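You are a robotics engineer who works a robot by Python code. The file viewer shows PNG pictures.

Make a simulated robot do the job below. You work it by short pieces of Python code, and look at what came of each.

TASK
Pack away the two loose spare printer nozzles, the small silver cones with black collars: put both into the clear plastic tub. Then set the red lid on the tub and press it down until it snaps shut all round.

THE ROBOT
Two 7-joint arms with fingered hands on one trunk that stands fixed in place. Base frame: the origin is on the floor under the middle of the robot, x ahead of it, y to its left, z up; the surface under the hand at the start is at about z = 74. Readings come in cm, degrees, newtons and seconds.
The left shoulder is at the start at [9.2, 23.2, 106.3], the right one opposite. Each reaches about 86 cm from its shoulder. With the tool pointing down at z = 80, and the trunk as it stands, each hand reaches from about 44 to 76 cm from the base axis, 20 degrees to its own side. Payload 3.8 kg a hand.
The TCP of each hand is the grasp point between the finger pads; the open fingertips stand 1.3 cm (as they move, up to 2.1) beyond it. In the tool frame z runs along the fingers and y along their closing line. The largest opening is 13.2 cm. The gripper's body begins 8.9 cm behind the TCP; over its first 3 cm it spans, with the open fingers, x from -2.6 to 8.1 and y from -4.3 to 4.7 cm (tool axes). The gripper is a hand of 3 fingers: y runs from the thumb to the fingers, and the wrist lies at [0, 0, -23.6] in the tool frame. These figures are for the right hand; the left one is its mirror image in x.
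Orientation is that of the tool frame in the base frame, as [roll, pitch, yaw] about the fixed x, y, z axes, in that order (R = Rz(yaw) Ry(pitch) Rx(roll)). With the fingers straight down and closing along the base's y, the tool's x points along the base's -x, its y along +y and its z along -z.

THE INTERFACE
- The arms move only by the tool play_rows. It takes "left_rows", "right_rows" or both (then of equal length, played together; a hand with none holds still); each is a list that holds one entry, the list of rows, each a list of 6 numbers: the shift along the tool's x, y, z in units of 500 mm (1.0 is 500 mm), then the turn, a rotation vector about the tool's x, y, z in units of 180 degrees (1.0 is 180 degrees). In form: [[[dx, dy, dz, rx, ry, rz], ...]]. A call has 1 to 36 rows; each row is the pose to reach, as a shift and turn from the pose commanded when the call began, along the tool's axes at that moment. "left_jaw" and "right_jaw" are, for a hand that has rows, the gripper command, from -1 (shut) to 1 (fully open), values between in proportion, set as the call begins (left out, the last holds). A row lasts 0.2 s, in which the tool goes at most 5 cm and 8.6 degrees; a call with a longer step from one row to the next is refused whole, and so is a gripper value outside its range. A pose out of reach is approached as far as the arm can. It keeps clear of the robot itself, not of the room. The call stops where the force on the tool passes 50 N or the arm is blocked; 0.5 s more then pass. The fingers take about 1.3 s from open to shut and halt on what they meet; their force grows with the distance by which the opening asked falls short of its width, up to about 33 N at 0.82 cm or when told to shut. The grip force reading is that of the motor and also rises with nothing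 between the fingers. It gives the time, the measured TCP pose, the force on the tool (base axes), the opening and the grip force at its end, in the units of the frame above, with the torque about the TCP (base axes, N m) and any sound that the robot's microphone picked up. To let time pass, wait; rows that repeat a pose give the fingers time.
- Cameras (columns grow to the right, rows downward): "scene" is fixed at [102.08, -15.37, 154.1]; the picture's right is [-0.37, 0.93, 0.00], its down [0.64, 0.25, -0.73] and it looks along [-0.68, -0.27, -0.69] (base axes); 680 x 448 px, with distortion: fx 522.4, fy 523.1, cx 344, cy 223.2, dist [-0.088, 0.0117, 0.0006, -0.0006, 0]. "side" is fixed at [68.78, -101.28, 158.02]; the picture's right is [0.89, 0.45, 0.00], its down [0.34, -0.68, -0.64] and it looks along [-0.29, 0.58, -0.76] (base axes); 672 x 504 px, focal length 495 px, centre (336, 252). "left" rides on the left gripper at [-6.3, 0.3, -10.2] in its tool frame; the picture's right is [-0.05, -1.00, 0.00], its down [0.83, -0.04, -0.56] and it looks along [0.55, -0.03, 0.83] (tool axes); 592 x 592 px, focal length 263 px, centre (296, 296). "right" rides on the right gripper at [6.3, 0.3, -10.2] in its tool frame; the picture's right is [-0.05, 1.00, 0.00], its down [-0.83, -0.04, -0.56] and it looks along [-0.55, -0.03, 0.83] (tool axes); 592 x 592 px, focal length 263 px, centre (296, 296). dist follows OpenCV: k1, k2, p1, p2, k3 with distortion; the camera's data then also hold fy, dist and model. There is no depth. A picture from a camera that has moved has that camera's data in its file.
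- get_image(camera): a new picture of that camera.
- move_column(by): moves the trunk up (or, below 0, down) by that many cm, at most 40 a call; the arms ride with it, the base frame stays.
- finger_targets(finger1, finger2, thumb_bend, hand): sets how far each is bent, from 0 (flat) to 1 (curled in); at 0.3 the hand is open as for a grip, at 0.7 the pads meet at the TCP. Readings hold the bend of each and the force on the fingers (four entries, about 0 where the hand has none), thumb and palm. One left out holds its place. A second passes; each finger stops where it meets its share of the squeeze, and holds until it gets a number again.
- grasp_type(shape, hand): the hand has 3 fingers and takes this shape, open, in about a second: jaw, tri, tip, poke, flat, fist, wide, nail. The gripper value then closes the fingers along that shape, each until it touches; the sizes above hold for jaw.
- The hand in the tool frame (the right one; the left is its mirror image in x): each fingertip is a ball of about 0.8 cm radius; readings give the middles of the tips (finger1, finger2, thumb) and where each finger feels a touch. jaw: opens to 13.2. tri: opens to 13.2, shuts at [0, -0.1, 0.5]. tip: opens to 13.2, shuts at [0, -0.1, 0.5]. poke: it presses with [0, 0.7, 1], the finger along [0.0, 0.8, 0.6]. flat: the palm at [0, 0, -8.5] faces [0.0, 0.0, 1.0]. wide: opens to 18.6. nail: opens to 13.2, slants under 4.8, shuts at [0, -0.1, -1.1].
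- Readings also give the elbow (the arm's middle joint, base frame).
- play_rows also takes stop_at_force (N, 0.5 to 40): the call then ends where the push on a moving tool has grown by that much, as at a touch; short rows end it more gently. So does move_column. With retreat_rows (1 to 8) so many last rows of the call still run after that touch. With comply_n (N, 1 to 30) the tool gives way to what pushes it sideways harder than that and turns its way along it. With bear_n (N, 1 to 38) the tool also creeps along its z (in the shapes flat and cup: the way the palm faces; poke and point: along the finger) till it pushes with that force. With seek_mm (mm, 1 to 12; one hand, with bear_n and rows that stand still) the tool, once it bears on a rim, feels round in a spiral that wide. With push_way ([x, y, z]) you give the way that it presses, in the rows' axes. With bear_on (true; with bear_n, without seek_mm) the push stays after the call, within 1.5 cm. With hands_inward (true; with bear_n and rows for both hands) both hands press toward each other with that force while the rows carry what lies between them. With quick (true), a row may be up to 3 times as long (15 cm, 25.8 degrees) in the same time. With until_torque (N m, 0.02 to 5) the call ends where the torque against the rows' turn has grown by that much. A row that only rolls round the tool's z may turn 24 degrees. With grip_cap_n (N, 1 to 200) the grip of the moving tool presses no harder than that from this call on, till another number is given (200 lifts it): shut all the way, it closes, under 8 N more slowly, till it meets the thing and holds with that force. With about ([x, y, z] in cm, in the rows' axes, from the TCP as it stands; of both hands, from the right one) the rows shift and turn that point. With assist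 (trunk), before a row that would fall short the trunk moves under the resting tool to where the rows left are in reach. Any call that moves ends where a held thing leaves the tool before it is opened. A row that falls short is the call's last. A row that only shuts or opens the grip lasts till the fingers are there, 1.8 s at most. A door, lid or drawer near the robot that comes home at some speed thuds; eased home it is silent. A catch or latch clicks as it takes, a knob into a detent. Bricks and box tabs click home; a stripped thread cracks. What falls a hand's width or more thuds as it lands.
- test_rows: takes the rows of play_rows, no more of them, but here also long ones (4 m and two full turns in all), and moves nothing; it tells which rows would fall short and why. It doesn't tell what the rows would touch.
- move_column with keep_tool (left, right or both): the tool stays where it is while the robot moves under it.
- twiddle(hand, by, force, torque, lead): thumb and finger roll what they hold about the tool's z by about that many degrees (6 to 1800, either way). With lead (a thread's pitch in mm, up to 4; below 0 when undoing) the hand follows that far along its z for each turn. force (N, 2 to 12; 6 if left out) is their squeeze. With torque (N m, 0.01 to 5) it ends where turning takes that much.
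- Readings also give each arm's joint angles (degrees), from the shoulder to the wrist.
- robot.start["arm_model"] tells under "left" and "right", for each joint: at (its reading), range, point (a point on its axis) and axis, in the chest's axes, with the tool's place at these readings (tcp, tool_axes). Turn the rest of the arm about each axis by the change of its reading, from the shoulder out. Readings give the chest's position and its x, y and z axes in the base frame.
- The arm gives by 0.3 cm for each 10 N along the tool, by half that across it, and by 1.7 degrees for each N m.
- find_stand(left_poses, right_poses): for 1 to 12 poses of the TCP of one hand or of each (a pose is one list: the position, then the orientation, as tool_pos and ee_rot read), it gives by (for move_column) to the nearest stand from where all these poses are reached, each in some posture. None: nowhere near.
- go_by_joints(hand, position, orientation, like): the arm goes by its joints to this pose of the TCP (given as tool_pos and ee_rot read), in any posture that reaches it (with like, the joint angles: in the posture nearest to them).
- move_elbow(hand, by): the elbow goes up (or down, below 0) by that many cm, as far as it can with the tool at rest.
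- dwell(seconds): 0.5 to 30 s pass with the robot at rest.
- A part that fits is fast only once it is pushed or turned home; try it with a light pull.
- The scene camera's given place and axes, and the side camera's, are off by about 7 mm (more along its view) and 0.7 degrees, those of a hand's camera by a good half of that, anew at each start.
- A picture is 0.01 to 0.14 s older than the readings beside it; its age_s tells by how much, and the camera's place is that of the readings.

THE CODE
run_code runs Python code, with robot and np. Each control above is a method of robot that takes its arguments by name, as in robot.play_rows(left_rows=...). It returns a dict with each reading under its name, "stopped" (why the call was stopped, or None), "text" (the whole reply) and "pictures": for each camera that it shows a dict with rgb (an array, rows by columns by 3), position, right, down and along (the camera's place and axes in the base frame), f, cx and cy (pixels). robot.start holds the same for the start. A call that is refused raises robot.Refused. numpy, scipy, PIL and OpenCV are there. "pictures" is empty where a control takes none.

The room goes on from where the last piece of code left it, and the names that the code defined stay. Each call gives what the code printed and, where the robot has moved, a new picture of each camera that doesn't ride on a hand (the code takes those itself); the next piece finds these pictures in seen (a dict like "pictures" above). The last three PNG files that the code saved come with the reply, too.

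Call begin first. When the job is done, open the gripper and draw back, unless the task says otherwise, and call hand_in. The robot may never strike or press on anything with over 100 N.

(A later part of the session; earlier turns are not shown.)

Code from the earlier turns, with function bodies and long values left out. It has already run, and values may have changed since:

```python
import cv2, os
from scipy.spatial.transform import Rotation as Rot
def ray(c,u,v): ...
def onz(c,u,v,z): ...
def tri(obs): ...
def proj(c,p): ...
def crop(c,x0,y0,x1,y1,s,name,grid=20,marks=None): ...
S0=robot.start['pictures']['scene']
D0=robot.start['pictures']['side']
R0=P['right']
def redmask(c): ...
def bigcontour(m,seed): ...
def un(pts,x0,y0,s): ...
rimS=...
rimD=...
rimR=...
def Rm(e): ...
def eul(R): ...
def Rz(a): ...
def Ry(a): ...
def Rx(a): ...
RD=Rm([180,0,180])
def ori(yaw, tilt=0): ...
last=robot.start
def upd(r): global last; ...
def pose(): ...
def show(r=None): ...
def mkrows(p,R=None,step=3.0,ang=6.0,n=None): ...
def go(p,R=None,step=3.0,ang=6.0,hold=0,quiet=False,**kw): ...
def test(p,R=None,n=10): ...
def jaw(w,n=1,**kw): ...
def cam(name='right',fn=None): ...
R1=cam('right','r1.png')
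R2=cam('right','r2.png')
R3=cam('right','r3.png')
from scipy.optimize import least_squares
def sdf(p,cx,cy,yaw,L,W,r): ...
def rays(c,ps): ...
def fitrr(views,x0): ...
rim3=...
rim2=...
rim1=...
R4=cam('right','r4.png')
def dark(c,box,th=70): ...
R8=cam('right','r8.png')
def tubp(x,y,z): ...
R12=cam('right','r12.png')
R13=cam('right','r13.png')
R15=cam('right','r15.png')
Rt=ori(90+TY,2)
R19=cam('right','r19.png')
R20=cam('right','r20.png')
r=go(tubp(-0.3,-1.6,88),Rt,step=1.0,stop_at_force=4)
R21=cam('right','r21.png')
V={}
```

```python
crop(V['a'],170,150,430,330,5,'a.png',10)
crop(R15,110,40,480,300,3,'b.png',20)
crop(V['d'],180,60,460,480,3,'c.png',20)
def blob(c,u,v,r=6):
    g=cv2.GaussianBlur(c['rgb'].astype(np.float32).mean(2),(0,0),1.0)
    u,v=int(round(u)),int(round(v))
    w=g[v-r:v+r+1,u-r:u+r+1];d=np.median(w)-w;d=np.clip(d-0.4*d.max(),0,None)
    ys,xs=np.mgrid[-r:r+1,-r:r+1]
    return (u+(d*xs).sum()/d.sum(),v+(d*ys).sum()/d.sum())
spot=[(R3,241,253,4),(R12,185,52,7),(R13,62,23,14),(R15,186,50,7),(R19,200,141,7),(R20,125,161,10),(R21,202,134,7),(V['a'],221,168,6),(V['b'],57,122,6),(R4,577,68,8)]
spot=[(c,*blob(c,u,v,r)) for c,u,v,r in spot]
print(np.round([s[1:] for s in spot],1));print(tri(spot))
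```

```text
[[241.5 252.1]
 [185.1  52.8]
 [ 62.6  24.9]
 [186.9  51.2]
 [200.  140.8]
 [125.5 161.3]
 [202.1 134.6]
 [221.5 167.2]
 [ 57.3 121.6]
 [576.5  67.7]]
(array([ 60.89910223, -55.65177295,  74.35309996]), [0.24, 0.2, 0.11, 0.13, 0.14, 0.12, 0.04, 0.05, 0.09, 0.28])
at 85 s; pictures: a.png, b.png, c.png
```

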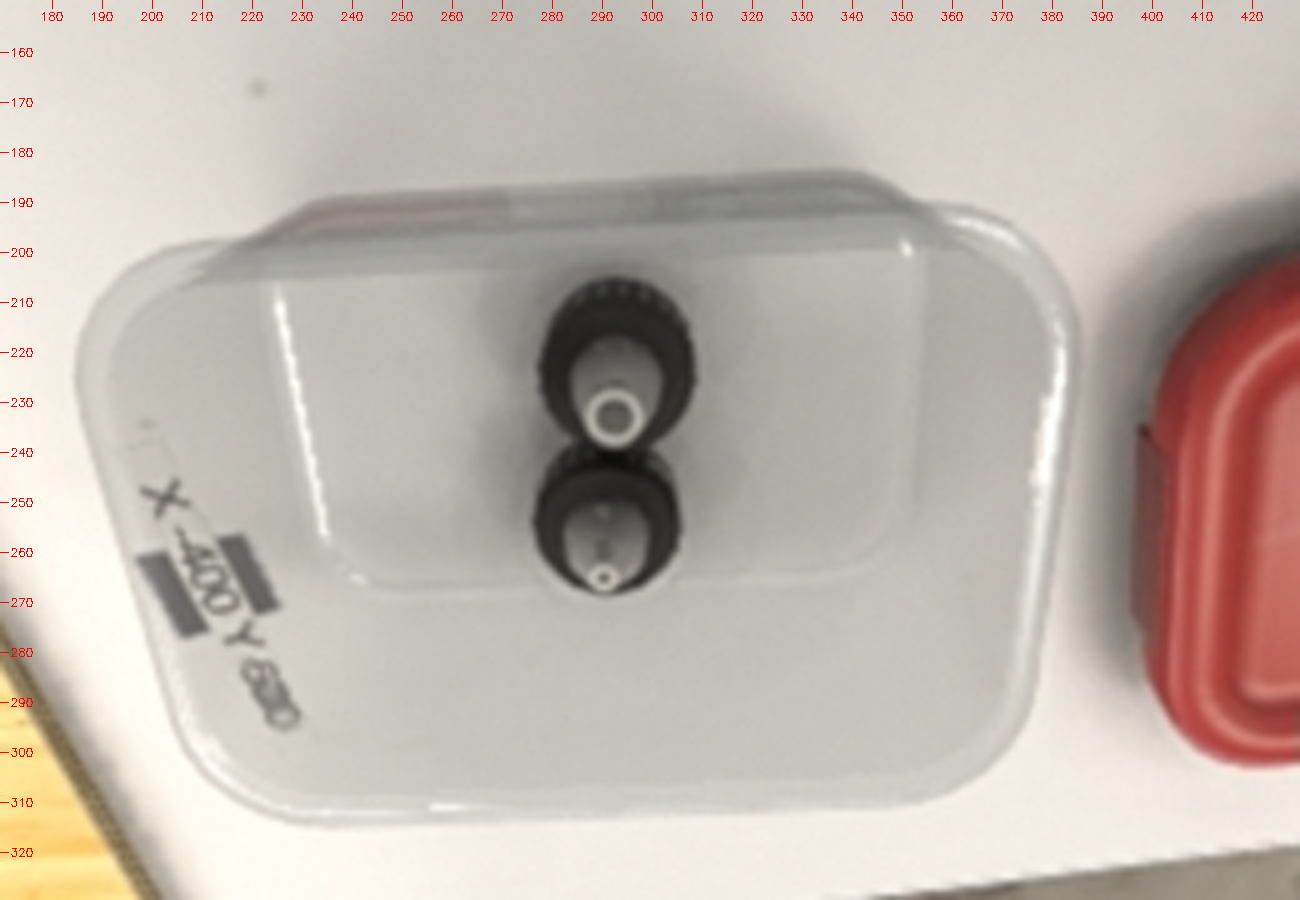

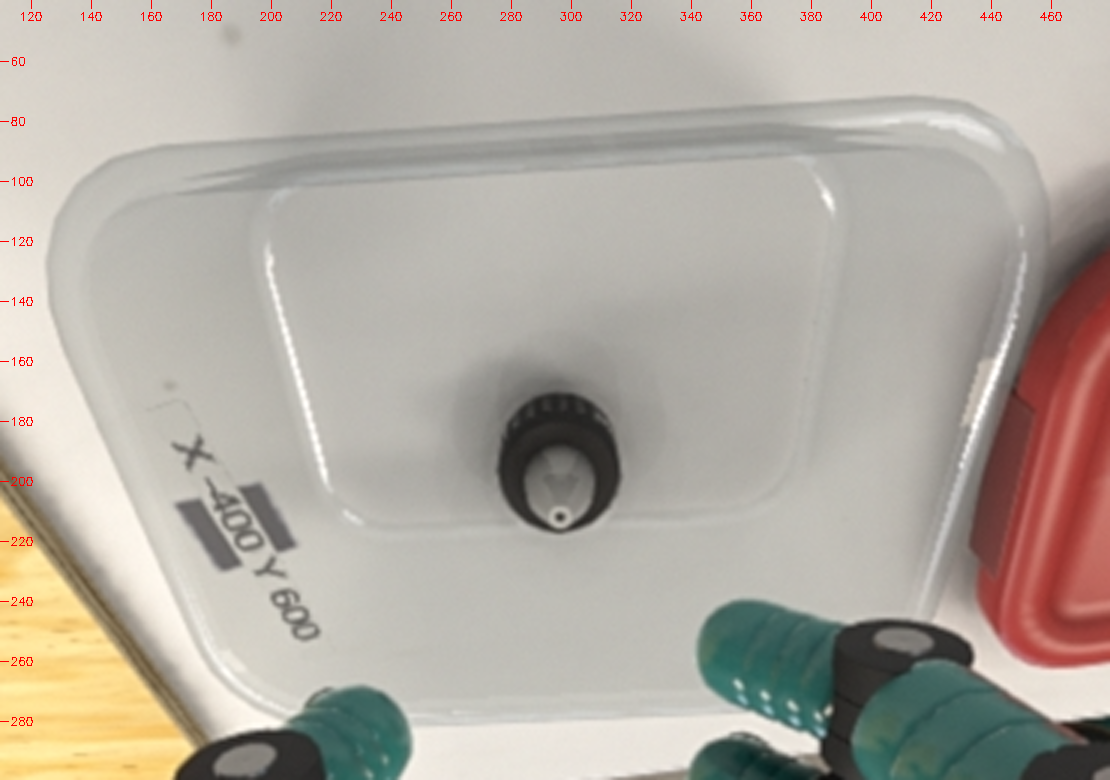

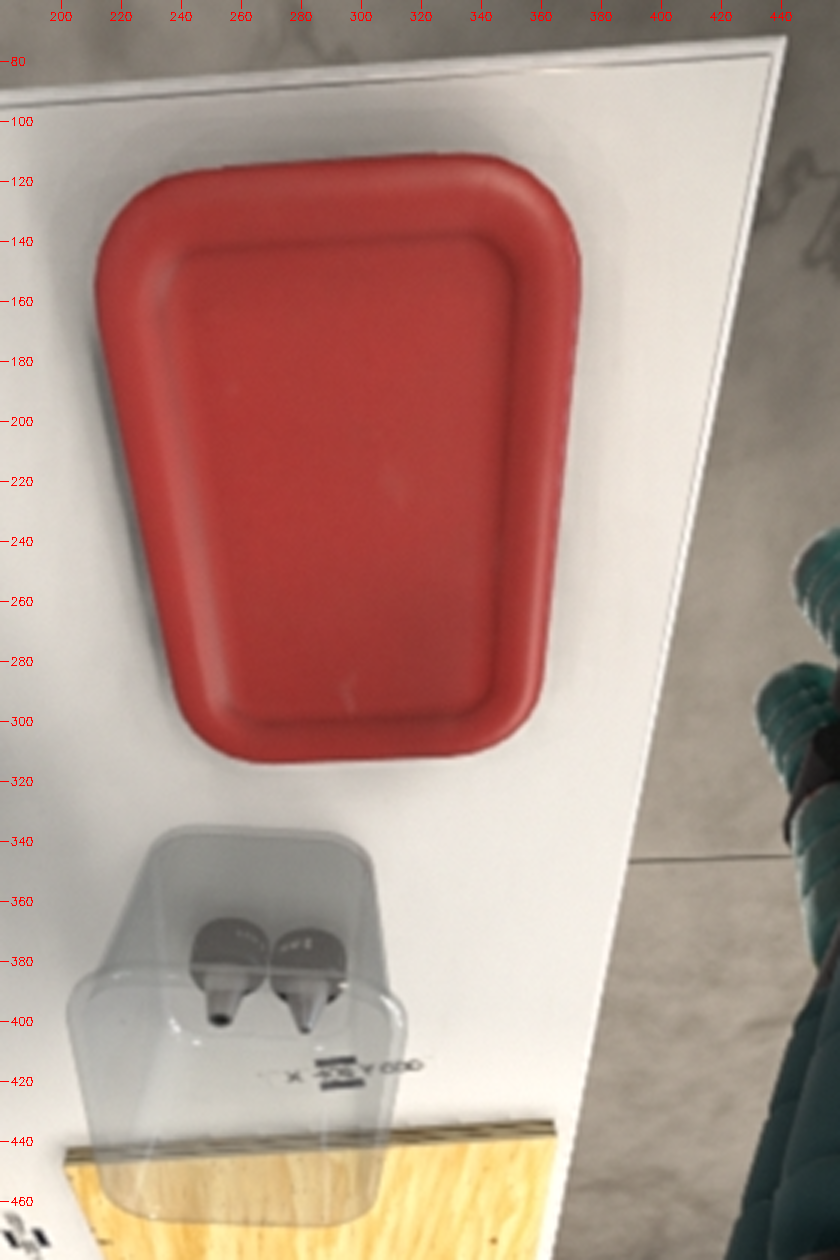

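```python
rimA=un([(200,240),(120,275),(76,370),(110,510),(170,710),(220,790),(320,827),(600,818),(900,804),(990,765),(1032,690),(1058,510),(1081,335),(1045,245),(950,202)],170,150,5)
rim15=un([(170,145),(85,180),(47,270),(70,360),(130,500),(200,660),(500,724),(670,717),(940,600),(1000,400),(1046,220),(1015,130),(920,96),(600,114),(350,132)],110,40,3)
rimd=un([(67,1015),(82,1100),(100,1190),(160,1221),(320,1226),(375,1195),(392,1110),(408,1025)],180,60,3)
def corr(c,k):
    Rc=np.array([c['right'],c['down'],c['along']]).T
    Rn=Rc@Rot.from_rotvec(k[:3],degrees=True).as_matrix()
    d=dict(c);d['position']=np.array(c['position'])+Rc@np.array(k[3:6]);d['right'],d['down'],d['along']=Rn.T
    return d
def rays2(c,ps):
    ps=np.array(ps,float)
    d=np.array(c['along'])[None]+((ps[:,0]-c['cx'])/c['f'])[:,None]*c['right']+((ps[:,1]-c['cy'])/c['f'])[:,None]*c['down']
    return np.array(c['position']),d
def lidpts(c,seed,n=60):
    im=c['rgb'].astype(np.float32)
    s=4
    red=(im[...,0]-im[...,1])
    big=cv2.resize(red,None,fx=s,fy=s,interpolation=cv2.INTER_CUBIC)
    m=(big>45).astype(np.uint8)
    ct=bigcontour(m,(seed[0]*s,seed[1]*s))
    ct=ct[::max(1,len(ct)//n)]
    return (ct+.5)/s-.5
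lidviews=[(R0,lidpts(R0,(335,150))),(R1,lidpts(R1,(345,150))),(V['d'],lidpts(V['d'],(300,200))),(V['b'],lidpts(V['b'],(340,240)))]
cs=np.round(proj(V['c'],[35,-42.8,76])).astype(int);lidviews.append((V['c'],lidpts(V['c'],cs)))
tubviews=[(R3,rim3),(R2,rim2),(R1,rim1),(R0,rimR),(V['a'],rimA),(R15,rim15),(V['d'],rimd)]
tipobs=np.array([[385,256],[380,300],[205,286]])
def res(x):
    k=x[:6];out=[]
    for c,ps in tubviews:
        o,d=rays2(corr(c,k),ps);out.append(sdf(o+d*((x[12]-o[2])/d[:,2])[:,None],*x[6:12]))
    for c,ps in lidviews:
        o,d=rays2(corr(c,k),ps)
        out.append(0.5*np.min([sdf(o+d*((z-o[2])/d[:,2])[:,None],*x[13:19]) for z in np.linspace(x[19],x[20],3)],0))
    for c,u,v in spot:
        out.append(2*(onz(corr(c,k),u,v,x[23])[:2]-x[21:23]))
    out.append([(x[23]-74.15)*1.0]);out.append(k[:3]/0.4*0.1);out.append(k[3:]/0.3*0.1)
    return np.concatenate(out)
x0=np.r_[np.zeros(6),55.3,-48.1,-6.8,16.2,11.2,2.5,82.5,35,-42.8,0,17.2,12.1,2.8,75,76.2,60.9,-55.6,74.2]
s=least_squares(res,x0,loss='soft_l1',f_scale=.1);X=s.x
np.set_printoptions(precision=2,suppress=True)
print('cam',X[:6]);print('tub',X[6:13]);print('lid',X[13:21]);print('spot',X[21:],np.std(s.fun))
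K=X[:6]
Rp=Rm([-179.7,20.2,130.2]);pp=np.array([55.66,-71.42,81.49])
print([proj(corr(R8,K),pp+Rp@np.array(t)) for t in [[1.25,3.98,0.49],[-1.16,4.12,0.45],[-0.01,-4.2,0.43]]])
```

```text
cam [ 0.14 -0.34 -0.12  0.22  0.08  0.2 ]
tub [ 55.44 -48.15  -6.96  16.18  11.2    2.53  82.34]
lid [ 35.03 -43.    -0.06  16.88  11.9    3.    76.09  76.67]
spot [ 60.91 -55.57  74.19] 0.055595619274684406
[array([384.67, 245.84]), array([381.3, 293.3]), array([203.37, 280.71])]
at 85 s; pictures: none, as the robot has not moved
```

```python
go([36,-56,88],ori(60,10),quiet=True)
test([35,-59,80],ori(90,30))
r=go([35,-59,80],ori(90,30),step=2)
upd(robot.dwell(seconds=0.5));V['e']=cam('right','ve.png')
crop(V['e'],170,200,420,360,5,'a.png',10)
```

```text
every row is in reach
right fingertips at the last pose, as now bent (base frame): [[27.5, -59.8, 79.0], [27.5, -57.7, 80.1], [42.4, -58.8, 79.6]]
{'t': 89.2, 'stopped': None, 'tool_pos': [34.92, -59.05, 79.87], 'ee_rot': [179.9, 29.8, -89.9], 'wrist_force': [0.5, -0.4, -0.2], 'moment': [0.01, 0.03, 0.03], 'width': 13.04, 'grip_force': 0.1, 'finger forces': [0.0, 0.1, 0.0, 0.0, 0.1, 0.0], 'joint angles': [-22.5, 92.2, 57.8, 69.4, -56.7, 104.2, -18.9], 'elbow': [8.62, -56.45, 98.43]}
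  > right joints allow a turn about the tool's z of: [200.0, -160.0]
at 90 s; pictures: scene, side, ve.png, a.png
```

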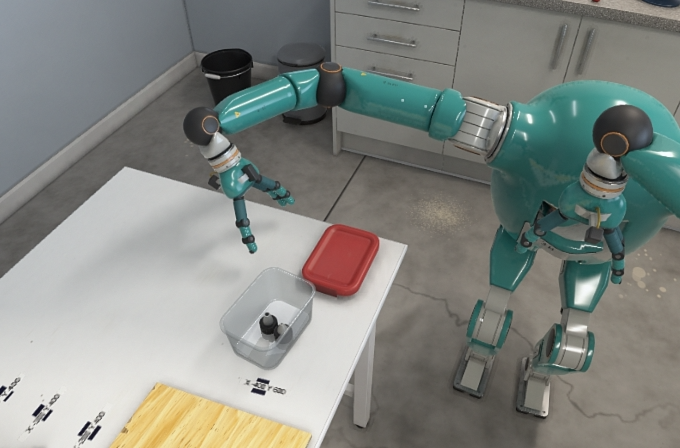

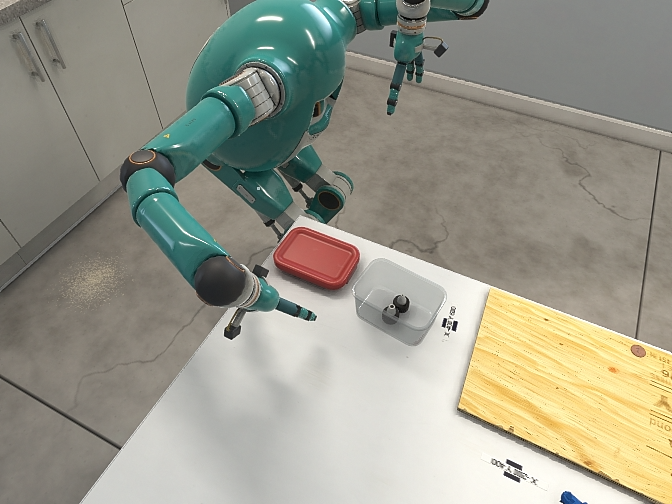

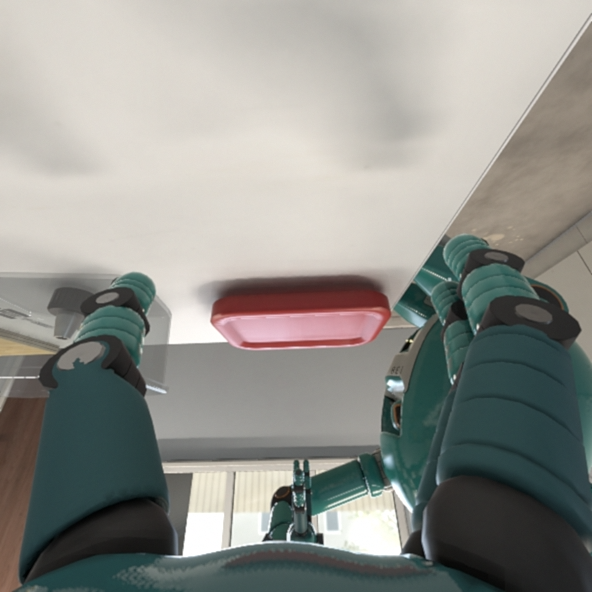

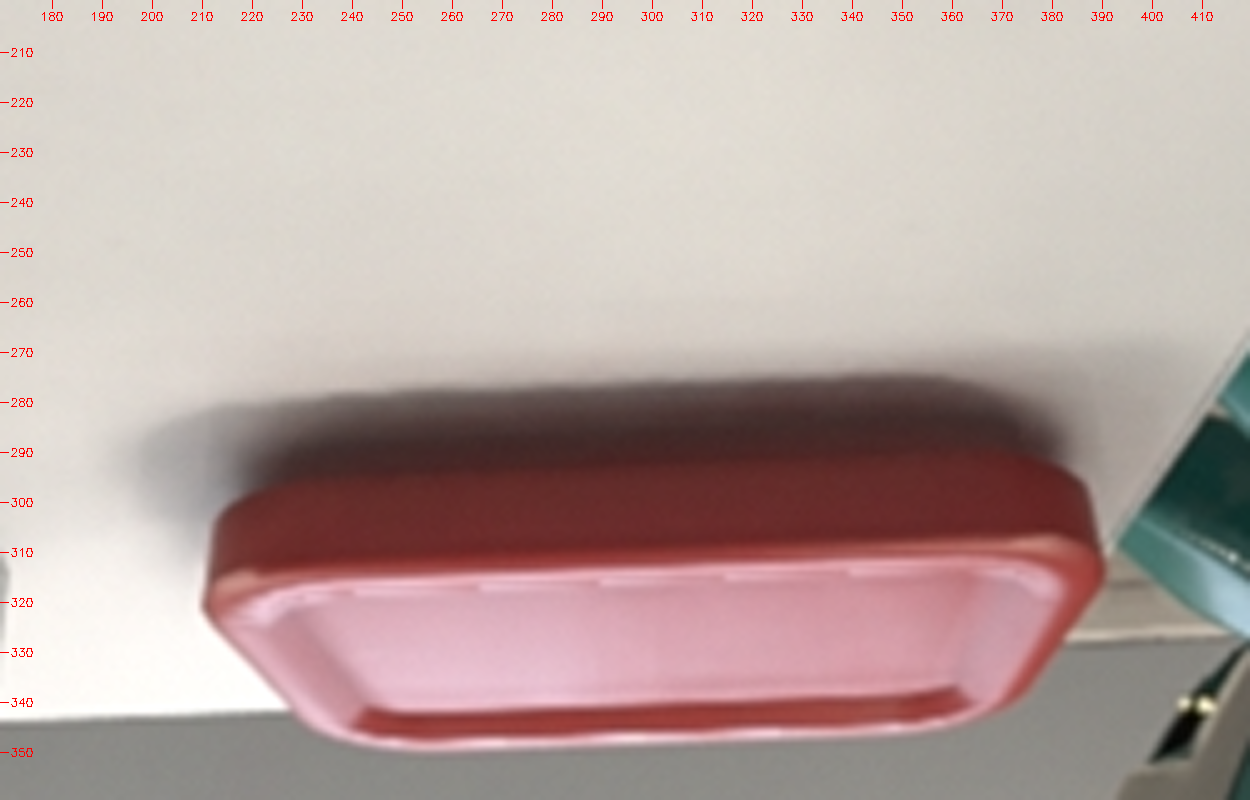

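```python
def ony(c,u,v,y):
    o,d=ray(c,u,v);return o+d*(y-o[1])/d[1]
c=corr(V['e'],K)
print('skirt bottom',ony(c,300,292,-48.95),'skirt top',ony(c,300,310,-48.95),'far top',ony(c,300,348,-37.6),'panel',ony(c,300,340.5,-38.9))
go([35,-56,88],ori(60,10),quiet=True)
go([35.0,-43,86],ori(0,0))
r=upd(robot.grasp_type(shape='wide',hand='right'));show(r);print(r['right_fingertips'])
r=upd(robot.play_rows(right_rows=[[[0.]*6]],right_jaw=0.55));show(r);print(r['right_fingertips'])
```

```text
skirt bottom [ 34.78 -48.95  75.02] skirt top [ 34.83 -48.95  76.73] far top [ 35.26 -37.6   76.86] panel [ 35.2  -38.9   76.31]
{'t': 94.0, 'stopped': None, 'tool_pos': [35.13, -43.15, 86.0], 'ee_rot': [-179.8, -0.1, -179.8], 'wrist_force': [-0.2, 0.3, 0.6], 'moment': [0.0, 0.0, 0.0], 'width': 13.04, 'grip_force': 0.0, 'finger forces': [0.1, 0.0, 0.1, 0.1, 0.0, 0.0], 'joint angles': [-35.5, 95.0, 90.0, 119.4, -71.0, 102.6, 121.4], 'elbow': [8.84, -55.81, 102.49]}
  > right joints allow a turn about the tool's z of: [50.0, -290.0]
{'t': 94.9, 'stopped': None, 'tool_pos': [35.12, -43.2, 86.03], 'ee_rot': [-179.9, 0.0, -179.7], 'wrist_force': [0.2, -0.6, -0.7], 'moment': [0.0, -0.01, 0.01], 'width': 18.55, 'grip_force': 0.0, 'finger forces': [0.0, 0.1, 0.0, 0.0, 0.0, 0.1], 'joint angles': [-35.4, 94.9, 90.0, 119.3, -70.9, 102.6, 121.2], 'elbow': [8.87, -55.87, 102.07]}
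[[1.28, 10.2, -1.13], [-1.2, 10.25, -1.29], [-0.02, -10.02, -1.39]]
{'t': 96.8, 'stopped': None, 'tool_pos': [35.12, -43.19, 86.02], 'ee_rot': [-179.9, 0.0, -179.7], 'wrist_force': [-0.3, 0.2, -0.1], 'moment': [-0.01, 0.0, 0.01], 'width': 14.56, 'grip_force': 0.2, 'finger forces': [0.0, 0.0, 0.1, 0.0, 0.1, 0.1], 'joint angles': [-35.5, 94.9, 90.0, 119.3, -70.9, 102.6, 121.2], 'elbow': [8.87, -55.87, 102.07]}
  > right joints allow a turn about the tool's z of: [50.0, -290.0]
[[1.25, 7.95, 0.23], [-1.22, 7.75, 0.3], [-0.05, -7.73, 0.22]]
at 97 s; pictures: scene, side
```

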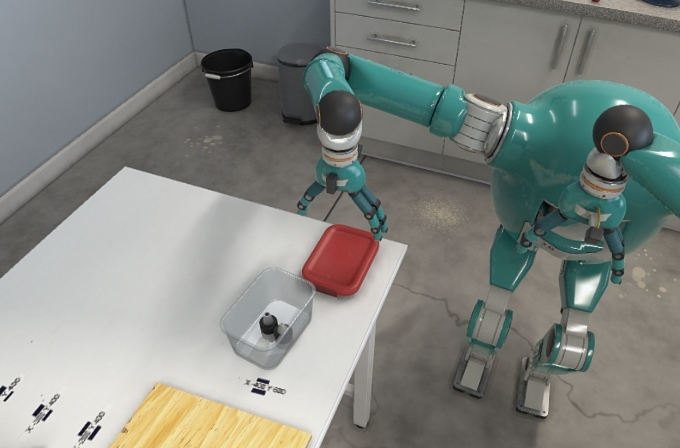

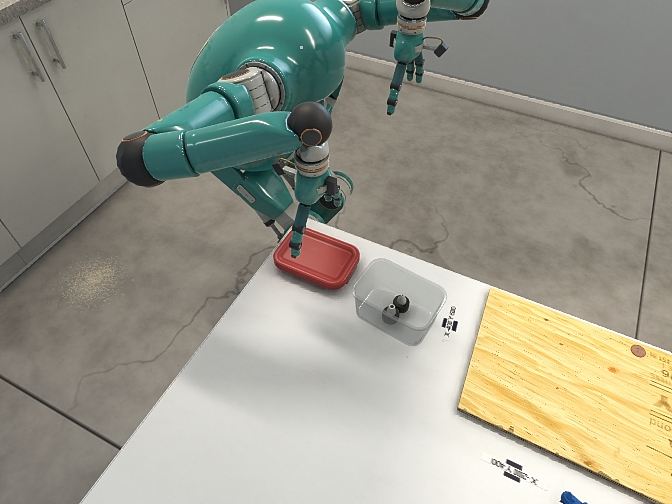

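```python
Rl=ori(0,0)
go([35.03,-43.0,80],Rl,step=1.5)
upd(robot.dwell(seconds=1.0))
V['f']=cam('right','vf.png')
def fitlid(views,x0=None):
    def f(x):
        out=[]
        for c,ps in views:
            o,d=rays2(corr(c,K),ps)
            out.append(np.min([sdf(o+d*((z-o[2])/d[:,2])[:,None],*x[:3],*X[16:19]) for z in (76.09,76.4,76.67)],0))
        return np.concatenate(out)
    s=least_squares(f,x0 if x0 is not None else X[13:16],loss='soft_l1',f_scale=.05);return s.x,np.median(abs(s.fun))
print(fitlid([(V['f'],lidpts(V['f'],(300,200)))]))
```

```text
{'t': 98.3, 'stopped': None, 'tool_pos': [34.83, -42.85, 79.99], 'ee_rot': [-179.9, -0.1, 179.8], 'wrist_force': [0.1, -0.4, -0.1], 'moment': [-0.02, -0.01, 0.03], 'width': 14.02, 'grip_force': 0.1, 'finger forces': [0.0, 0.0, 0.0, 0.1, 0.0, 0.1], 'joint angles': [-37.8, 93.2, 81.1, 123.9, -76.4, 92.6, 121.7], 'elbow': [7.95, -56.05, 101.41]}
  > right joints allow a turn about the tool's z of: [50.0, -290.0]
(array([ 34.99, -42.88,  -0.07]), np.float64(0.009723161502332989))
at 99 s; pictures: scene, side, vf.png
```

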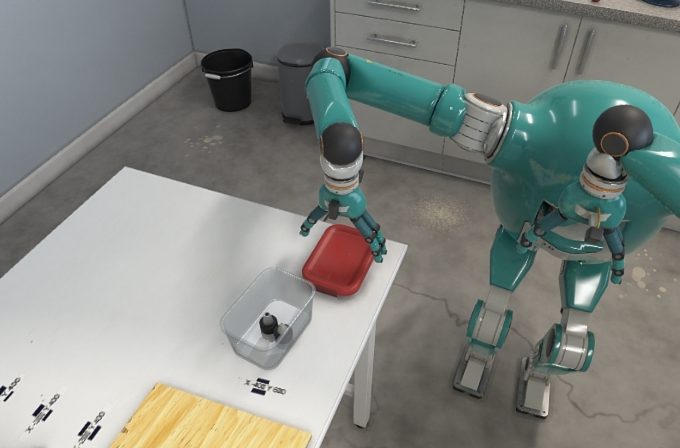

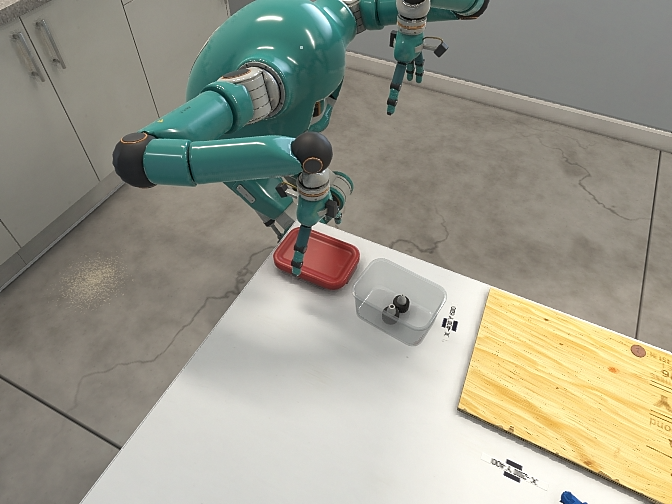

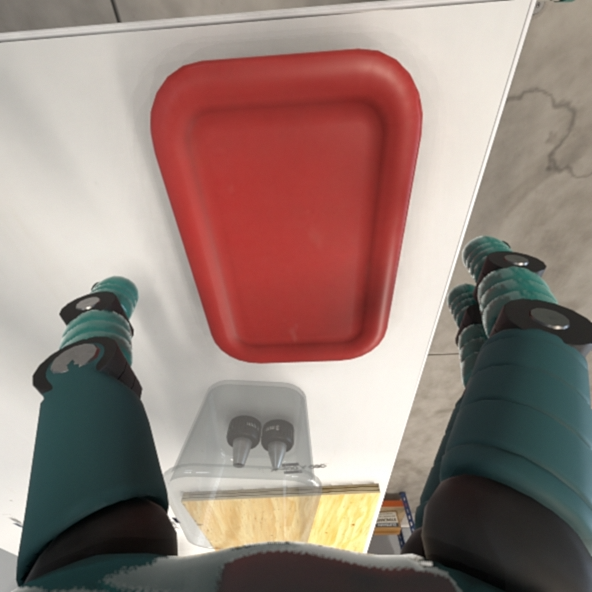

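```python
go([35.0,-42.95,76.25],Rl,step=0.6,stop_at_force=3)
V['g']=cam('right','vg.png')
jaw(0,n=2,grip_cap_n=12)
upd(robot.dwell(seconds=1.0));show();print(last['right_fingertips'])
V['h']=cam('right','vh.png')
```

```text
{'t': 101.2, 'stopped': None, 'tool_pos': [35.14, -42.83, 76.25], 'ee_rot': [-179.9, -0.2, 179.8], 'wrist_force': [0.5, 1.2, -0.4], 'moment': [-0.03, -0.03, 0.02], 'width': 14.02, 'grip_force': 0.1, 'finger forces': [0.0, 0.0, 0.0, 0.0, 0.0, 0.0], 'joint angles': [-42.0, 93.6, 77.4, 125.0, -80.0, 85.4, 121.5], 'elbow': [8.29, -55.57, 101.93]}
  > right joints allow a turn about the tool's z of: [50.0, -290.0]
{'t': 103.0, 'stopped': None, 'tool_pos': [35.14, -42.85, 76.27], 'ee_rot': [-179.9, -0.1, 179.8], 'wrist_force': [0.1, -0.9, 2.3], 'moment': [-0.04, 0.0, -0.02], 'width': 11.52, 'grip_force': 12.0, 'finger forces': [5.9, 5.4, 0.1, 0.0, 11.7, 0.0], 'joint angles': [-42.0, 93.5, 77.4, 125.1, -80.1, 85.4, 121.5], 'elbow': [8.31, -56.25, 102.06]}
  > right joints allow a turn about the tool's z of: [50.0, -290.0]
{'t': 104.0, 'stopped': None, 'tool_pos': [35.14, -42.85, 76.27], 'ee_rot': [-179.9, -0.1, 179.8], 'wrist_force': [0.8, 0.0, 2.0], 'moment': [-0.07, 0.0, 0.0], 'width': 11.51, 'grip_force': 12.0, 'finger forces': [6.0, 5.3, 0.0, 0.0, 11.8, 0.0], 'joint angles': [-42.0, 93.5, 77.4, 125.1, -80.1, 85.4, 121.5], 'elbow': [8.4, -56.09, 101.95]}
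[[1.21, 6.35, 0.46], [-1.25, 6.39, 0.55], [0.0, -6.7, 0.47]]
at 104 s; pictures: scene, side, vg.png, vh.png
```

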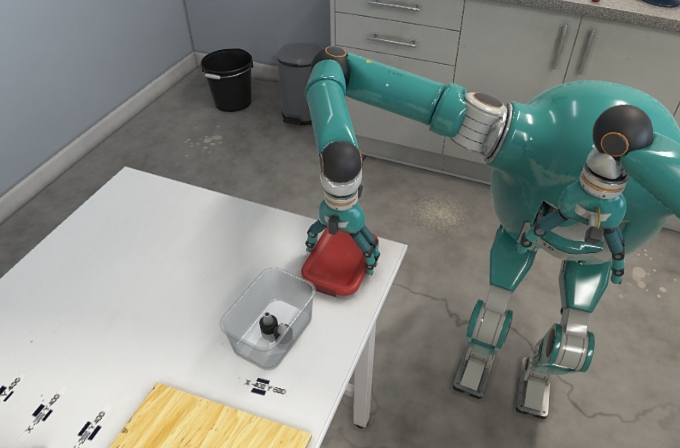

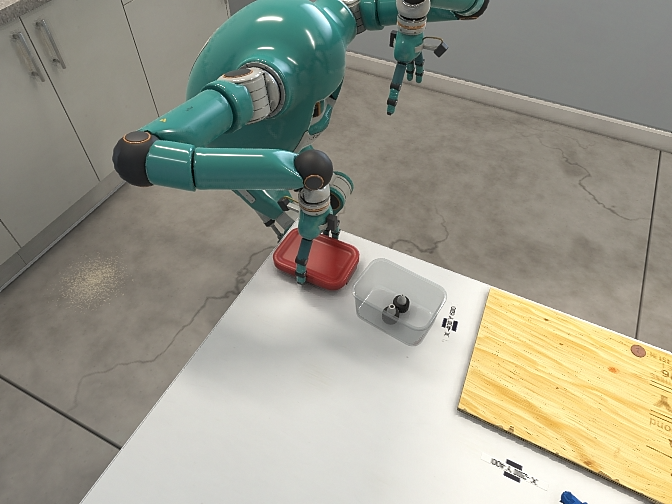

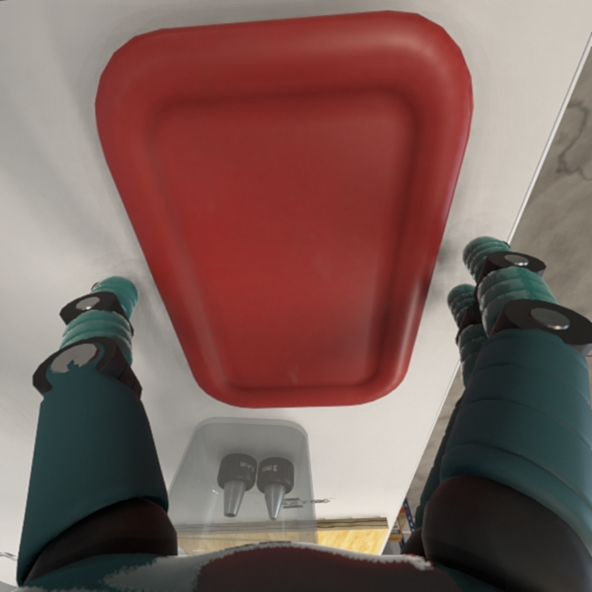

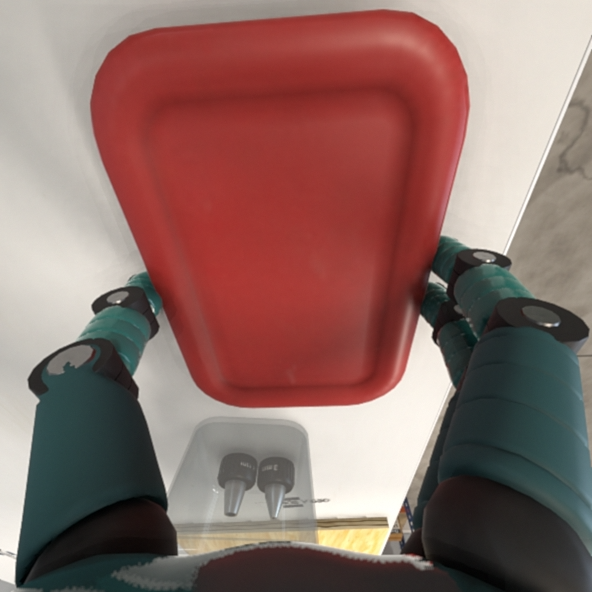

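```python
ph,Rh=pose()
Lh,e=fitlid([(V['h'],lidpts(V['h'],(300,200)))]);print(Lh,e)
go(ph+[0,0,3],Rh,step=0.7)
go(ph+[0,0,12],Rl,step=1.8)
upd(robot.dwell(seconds=0.5));print(last['right_fingertips'])
V['i']=cam('right','vi.png')
# full 6-dof pose of the lid in tool frame
def lid6(c,p,R,x0=None):
    ps=lidpts(c,(300,200),100)
    o,d=rays2(corr(c,K),ps)
    o=R.T@(o-p);d=d@R     # tool frame
    o=RD@o;d=d@RD.T        # x,y,z like base at yaw 0
    def f(x):
        Q=Rot.from_euler('xyz',x[3:6],degrees=True).as_matrix()
        oo=Q.T@(o-x[:3]);dd=d@Q
        return np.min([sdf(oo+dd*((z-oo[2])/dd[:,2])[:,None],0,0,0,*X[16:19]) for z in (-.31,0,.27)],0)
    s=least_squares(f,np.zeros(6),loss='soft_l1',f_scale=.05);return s.x,np.median(abs(s.fun))
print(lid6(V['h'],ph,Rh));print(lid6(V['i'],*pose()))
```

```text
[ 35.13 -43.08  -0.18] 0.04565248263688204
{'t': 105.3, 'stopped': None, 'tool_pos': [34.96, -42.97, 79.23], 'ee_rot': [-180.0, -0.1, 179.8], 'wrist_force': [-0.1, 0.1, -0.2], 'moment': [-0.01, 0.02, -0.03], 'width': 11.51, 'grip_force': 11.8, 'finger forces': [6.0, 5.6, 0.0, 0.1, 11.5, 0.0], 'joint angles': [-39.6, 93.3, 81.1, 124.0, -77.1, 90.8, 121.4], 'elbow': [8.22, -55.92, 102.0]}
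  > right joints allow a turn about the tool's z of: [50.0, -290.0]
{'t': 107.0, 'stopped': None, 'tool_pos': [35.39, -42.81, 88.27], 'ee_rot': [179.9, 0.1, -179.7], 'wrist_force': [-0.4, -0.1, 0.0], 'moment': [-0.01, -0.01, -0.01], 'width': 11.51, 'grip_force': 12.1, 'finger forces': [6.0, 5.6, 0.0, 0.0, 11.6, 0.0], 'joint angles': [-34.8, 96.7, 93.4, 116.9, -69.0, 106.3, 121.9], 'elbow': [9.94, -55.65, 102.69]}
  > right joints allow a turn about the tool's z of: [50.0, -290.0]
[[1.21, 6.35, 0.46], [-1.25, 6.39, 0.55], [0.0, -6.7, 0.47]]
(array([-0.03, -0.25,  0.04,  0.46, -0.38,  0.08]), np.float64(0.015351222505466833))
(array([ 0.01, -0.29,  0.02,  0.39, -0.3 ,  0.05]), np.float64(0.01575933207096636))
at 107 s; pictures: scene, side, vi.png
```

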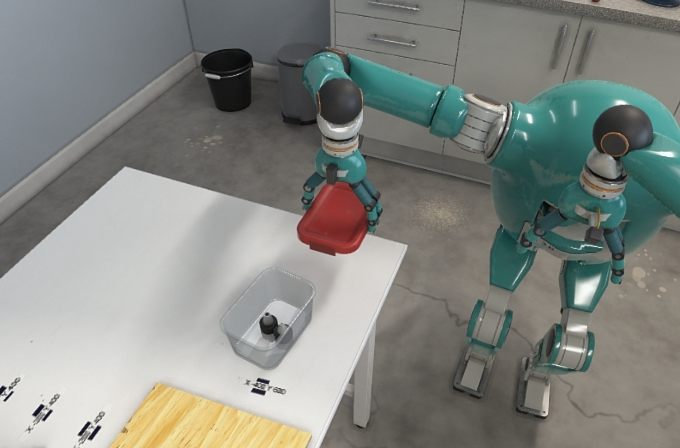

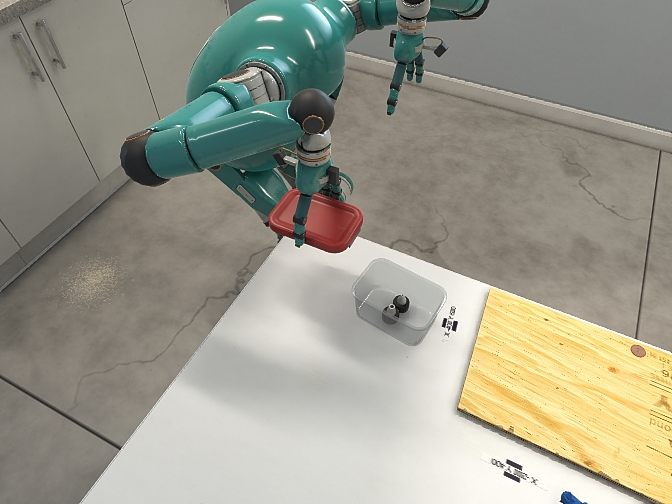

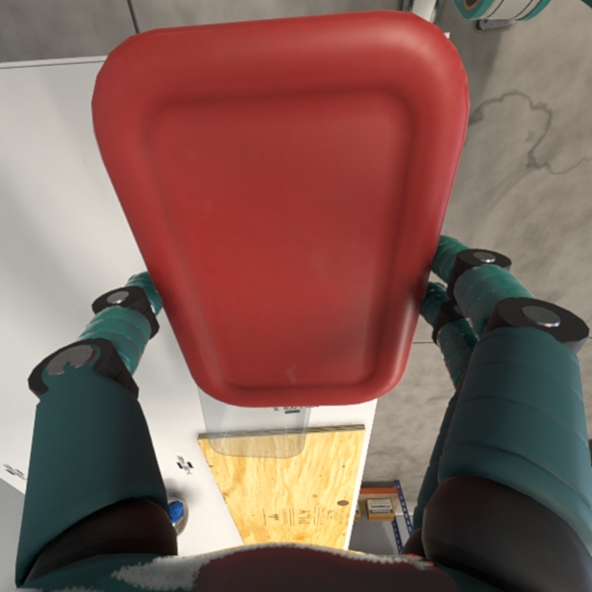

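```python
TC=np.array([55.44,-48.15,0]);TY=-6.96
Rt=ori(TY,0)
go(tubp(0,0.22,88),Rt,step=2.5)
go(tubp(0,0.22,85.2),Rt,step=1.0,stop_at_force=3)
def fine(p,R,it=3,tol=0.08):
    for i in range(it):
        p0,R0_=pose()
        if np.linalg.norm(p0-p)<tol and Rot.from_matrix(R0_.T@R).magnitude()<np.radians(.3): break
        go(p,R,quiet=True,hold=1)
    show()
fine(tubp(0,0.22,85.2),Rt)
Sx=cam('scene');Dx=cam('side');V['j']=cam('right','vj.png')
crop(Sx,190,230,340,390,6,'a.png',10);crop(Dx,330,220,480,360,6,'b.png',10)
```

```text
{'t': 109.7, 'stopped': None, 'tool_pos': [55.21, -48.14, 88.03], 'ee_rot': [-179.7, -0.1, 173.0], 'wrist_force': [0.2, -0.8, 0.1], 'moment': [-0.02, 0.0, -0.01], 'width': 11.35, 'grip_force': 12.1, 'finger forces': [5.7, 5.6, 0.1, 0.0, 11.0, 0.1], 'joint angles': [-40.3, 128.6, 85.5, 63.1, -75.4, 100.4, 103.8], 'elbow': [25.8, -48.62, 105.54]}
  > right joints allow a turn about the tool's z of: [70.0, -270.0]
{'t': 111.3, 'stopped': None, 'tool_pos': [55.47, -47.88, 85.28], 'ee_rot': [179.7, 0.4, 173.1], 'wrist_force': [0.3, -0.3, -0.8], 'moment': [-0.01, 0.0, 0.0], 'width': 11.35, 'grip_force': 12.0, 'finger forces': [5.5, 5.6, 0.0, 0.0, 11.1, 0.1], 'joint angles': [-42.8, 128.0, 83.7, 65.1, -73.9, 95.5, 104.3], 'elbow': [25.84, -49.01, 104.92]}
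  > right joints allow a turn about the tool's z of: [60.0, -270.0]
{'t': 111.9, 'stopped': None, 'tool_pos': [55.43, -47.91, 85.24], 'ee_rot': [179.9, -0.2, 173.0], 'wrist_force': [0.5, -0.1, -0.2], 'moment': [0.02, 0.01, 0.0], 'width': 11.35, 'grip_force': 12.3, 'finger forces': [5.6, 5.7, 0.0, 0.0, 11.1, 0.0], 'joint angles': [-42.8, 128.4, 83.6, 64.6, -73.9, 96.0, 104.1], 'elbow': [26.18, -48.62, 104.86]}
  > right joints allow a turn about the tool's z of: [60.0, -270.0]
at 112 s; pictures: scene, side, vj.png, a.png, b.png
```

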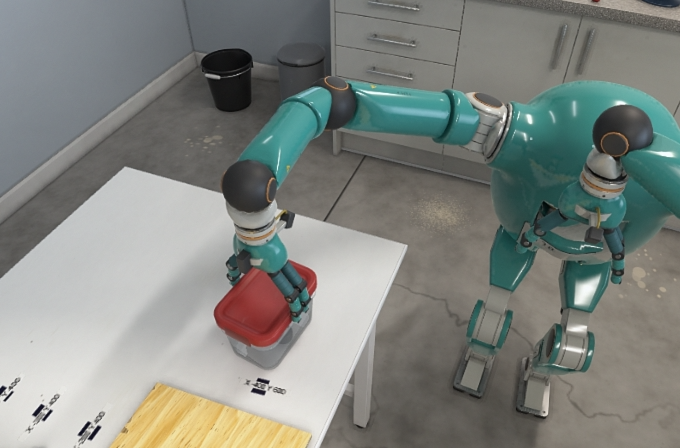

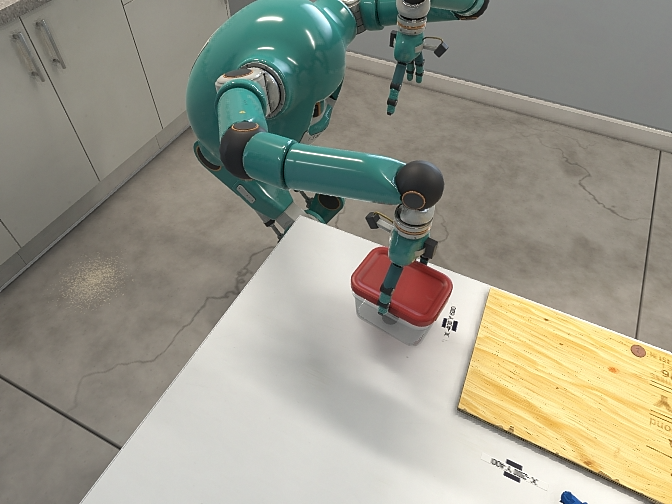

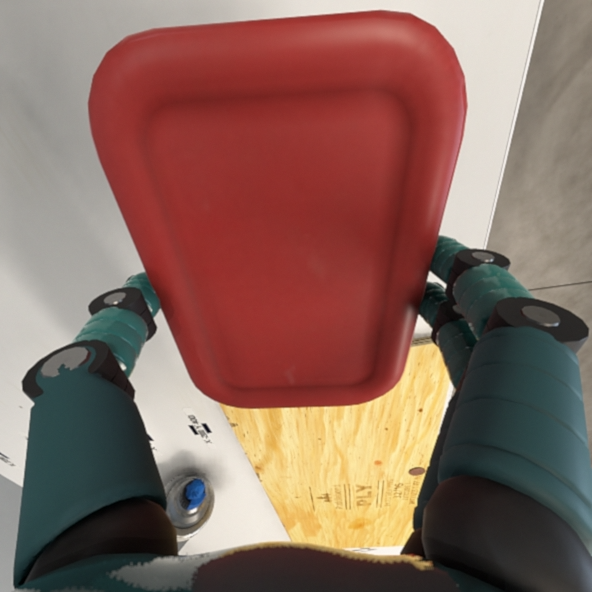

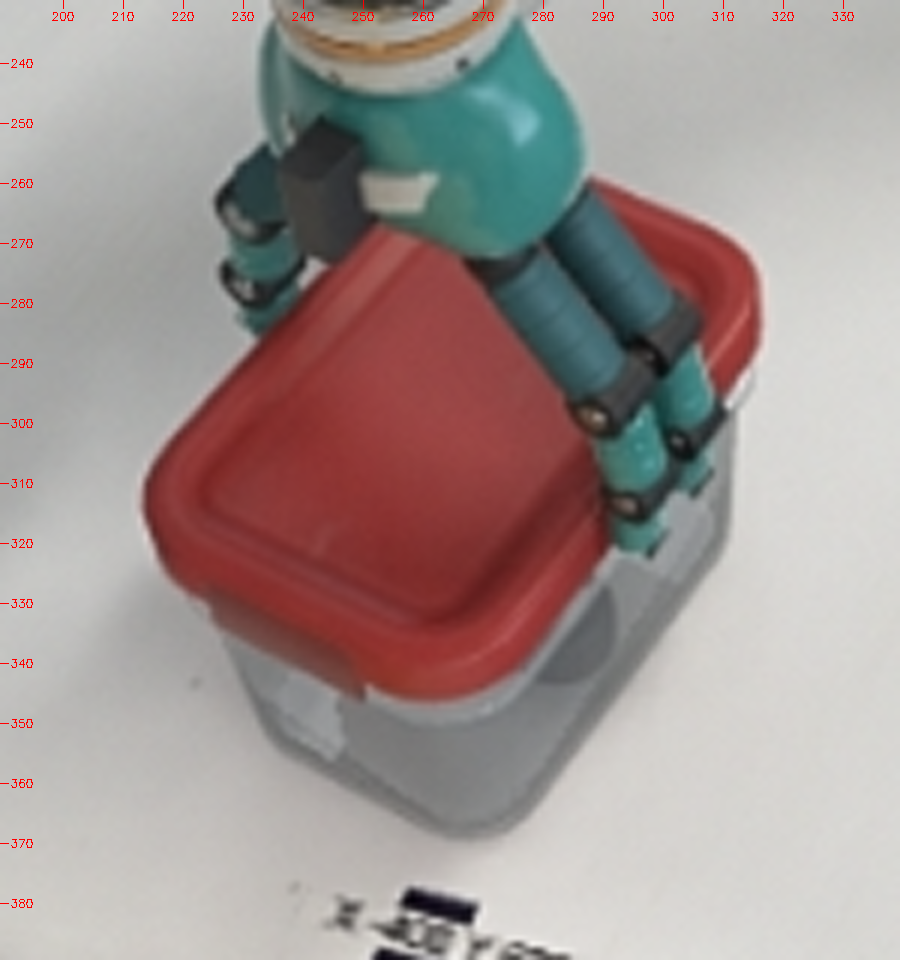

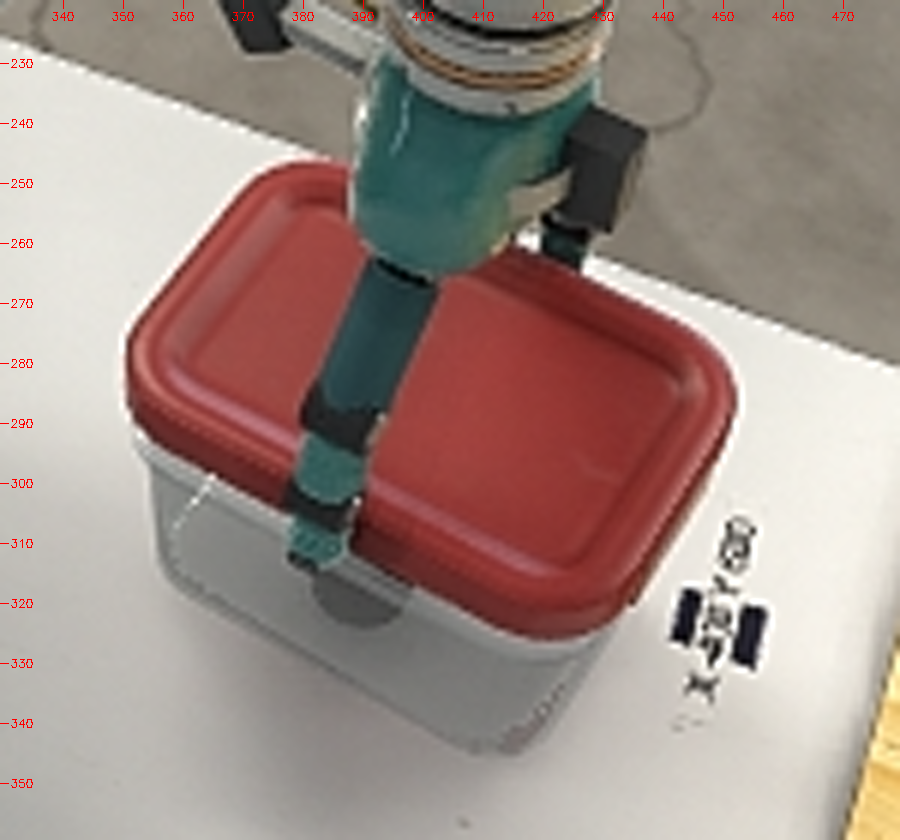

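```python
p,R=pose()
l6,e=lid6(V['j'],p,R);print(l6,e,last['right_fingertips'])
lc=p+R@RD@l6[:3];print('lid centre in tub frame (hand cam)',Rz(-TY)@(lc-TC))
def fixedfit(c0,rim,c1,seed,zc,pts=None):
    o,d=rays(c0,rim)
    s=least_squares(lambda x:sdf(o+d*((X[12]-o[2])/d[:,2])[:,None],*x,*X[9:12]),X[6:9],loss='soft_l1',f_scale=.1)
    t=s.x
    ps=lidpts(c1,seed,120) if pts is None else pts
    o,d=rays(c1,ps)
    f=lambda x:np.min([sdf(o+d*((z-o[2])/d[:,2])[:,None],*x,*X[16:19]) for z in zc+np.linspace(-1.25,.4,6)],0)
    s2=least_squares(f,t,loss='cauchy',f_scale=.1)
    return t,s2.x,np.r_[(Rz(-TY)@np.r_[s2.x[:2]-t[:2],0])[:2],s2.x[2]-t[2]],np.median(abs(s2.fun))
print(fixedfit(S0,rimS,Sx,(250,310),p[2]))
print(fixedfit(D0,rimD,Dx,(420,290),p[2]))
```

```text
[ 0.12  0.06  0.14 -2.49 -1.49  0.62] 0.040035062205128424 [[1.21, 6.28, 0.47], [-1.15, 6.31, 0.54], [0.01, -6.82, 0.38]]
lid centre in tub frame (hand cam) [ 0.08  0.3  85.38]
(array([ 55.59, -47.77,  -8.44]), array([ 55.6 , -47.56,  -9.93]), array([-0.01,  0.21, -1.49]), np.float64(0.09594716673552561))
(array([ 55.05, -47.58,  -6.55]), array([ 55.08, -47.52,  -6.11]), array([0.02, 0.07, 0.44]), np.float64(0.2457219705593503))
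at 112 s; pictures: none, as the robot has not moved
```

```python
def lidpts(c,seed,n=60):
    im=c['rgb'].astype(np.float32);s=4
    red=(im[...,0]-im[...,1])-0.0
    ratio=(im[...,0]-im[...,1])/(im[...,0]+im[...,1]+20)
    big=cv2.resize(ratio,None,fx=s,fy=s,interpolation=cv2.INTER_CUBIC)
    m=(big>0.19).astype(np.uint8)
    m=cv2.morphologyEx(m,cv2.MORPH_OPEN,np.ones((9,9),np.uint8))
    ct=bigcontour(m,(seed[0]*s,seed[1]*s))
    ct=ct[::max(1,len(ct)//n)]
    return (ct+.5)/s-.5
print(lid6(V['h'],ph,Rh));print(lid6(V['j'],p,R))
a=lidpts(V['h'],(300,200),200);b=lidpts(V['j'],(300,200),200)
crop(V['j'],60,0,500,440,2,'a.png',40,a)
print(fixedfit(S0,rimS,Sx,(250,310),p[2]))
print(fixedfit(D0,rimD,Dx,(420,290),p[2]))
```

```text
(array([-0.03, -0.23,  0.02,  0.11, -0.36,  0.14]), np.float64(0.010938800646619562))
(array([ 0.17, -0.11,  0.1 ,  0.05, -0.33,  0.2 ]), np.float64(0.012569589867386544))
(array([ 55.59, -47.77,  -8.44]), array([ 55.65, -47.66,  -8.78]), array([ 0.05,  0.12, -0.34]), np.float64(0.11481607722242626))
(array([ 55.05, -47.58,  -6.55]), array([ 55.07, -47.65,  -6.15]), array([ 0.02, -0.06,  0.4 ]), np.float64(0.0981672597699319))
at 112 s; pictures: a.png
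```

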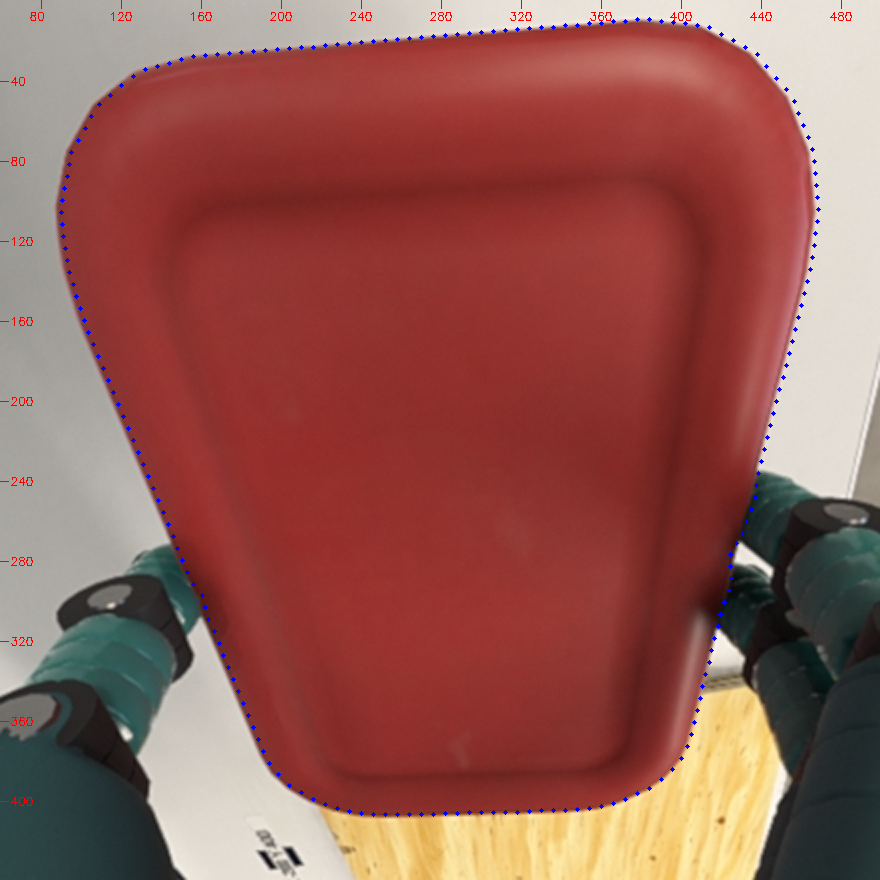

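```python
p,R=pose()
r=go([p[0],p[1],81.6],R,step=0.2,stop_at_force=4)
Sx=cam('scene');Dx=cam('side');V['k']=cam('right','vk.png')
crop(Sx,190,230,340,390,6,'a.png',10);crop(Dx,330,220,480,360,6,'b.png',10)
print(last['right_fingertips'])
```

```text
{'t': 115.7, 'stopped': "stopped in row 16 (right hand): the force on the tool changed by as much as was asked; the commanded pose now lies on the row's line, as far along as the tool got", 'tool_pos': [55.54, -47.98, 82.57], 'ee_rot': [179.9, -0.2, 173.0], 'wrist_force': [-0.4, -0.3, 1.1], 'moment': [-0.02, -0.02, 0.04], 'width': 11.35, 'grip_force': 12.5, 'finger forces': [5.8, 5.5, 0.0, 0.1, 11.4, 0.0], 'joint angles': [-44.8, 127.8, 81.6, 66.8, -73.0, 91.7, 104.6], 'elbow': [25.76, -49.06, 104.63]}
  > right joints allow a turn about the tool's z of: [60.0, -270.0]
  > stopped in row 16 (right hand): the force on the tool changed by as much as was asked; the commanded pose now lies on the row's line, as far along as the tool got
[[1.21, 6.28, 0.47], [-1.15, 6.31, 0.54], [-0.03, -6.85, 0.38]]
at 116 s; pictures: scene, side, vk.png, a.png, b.png
```

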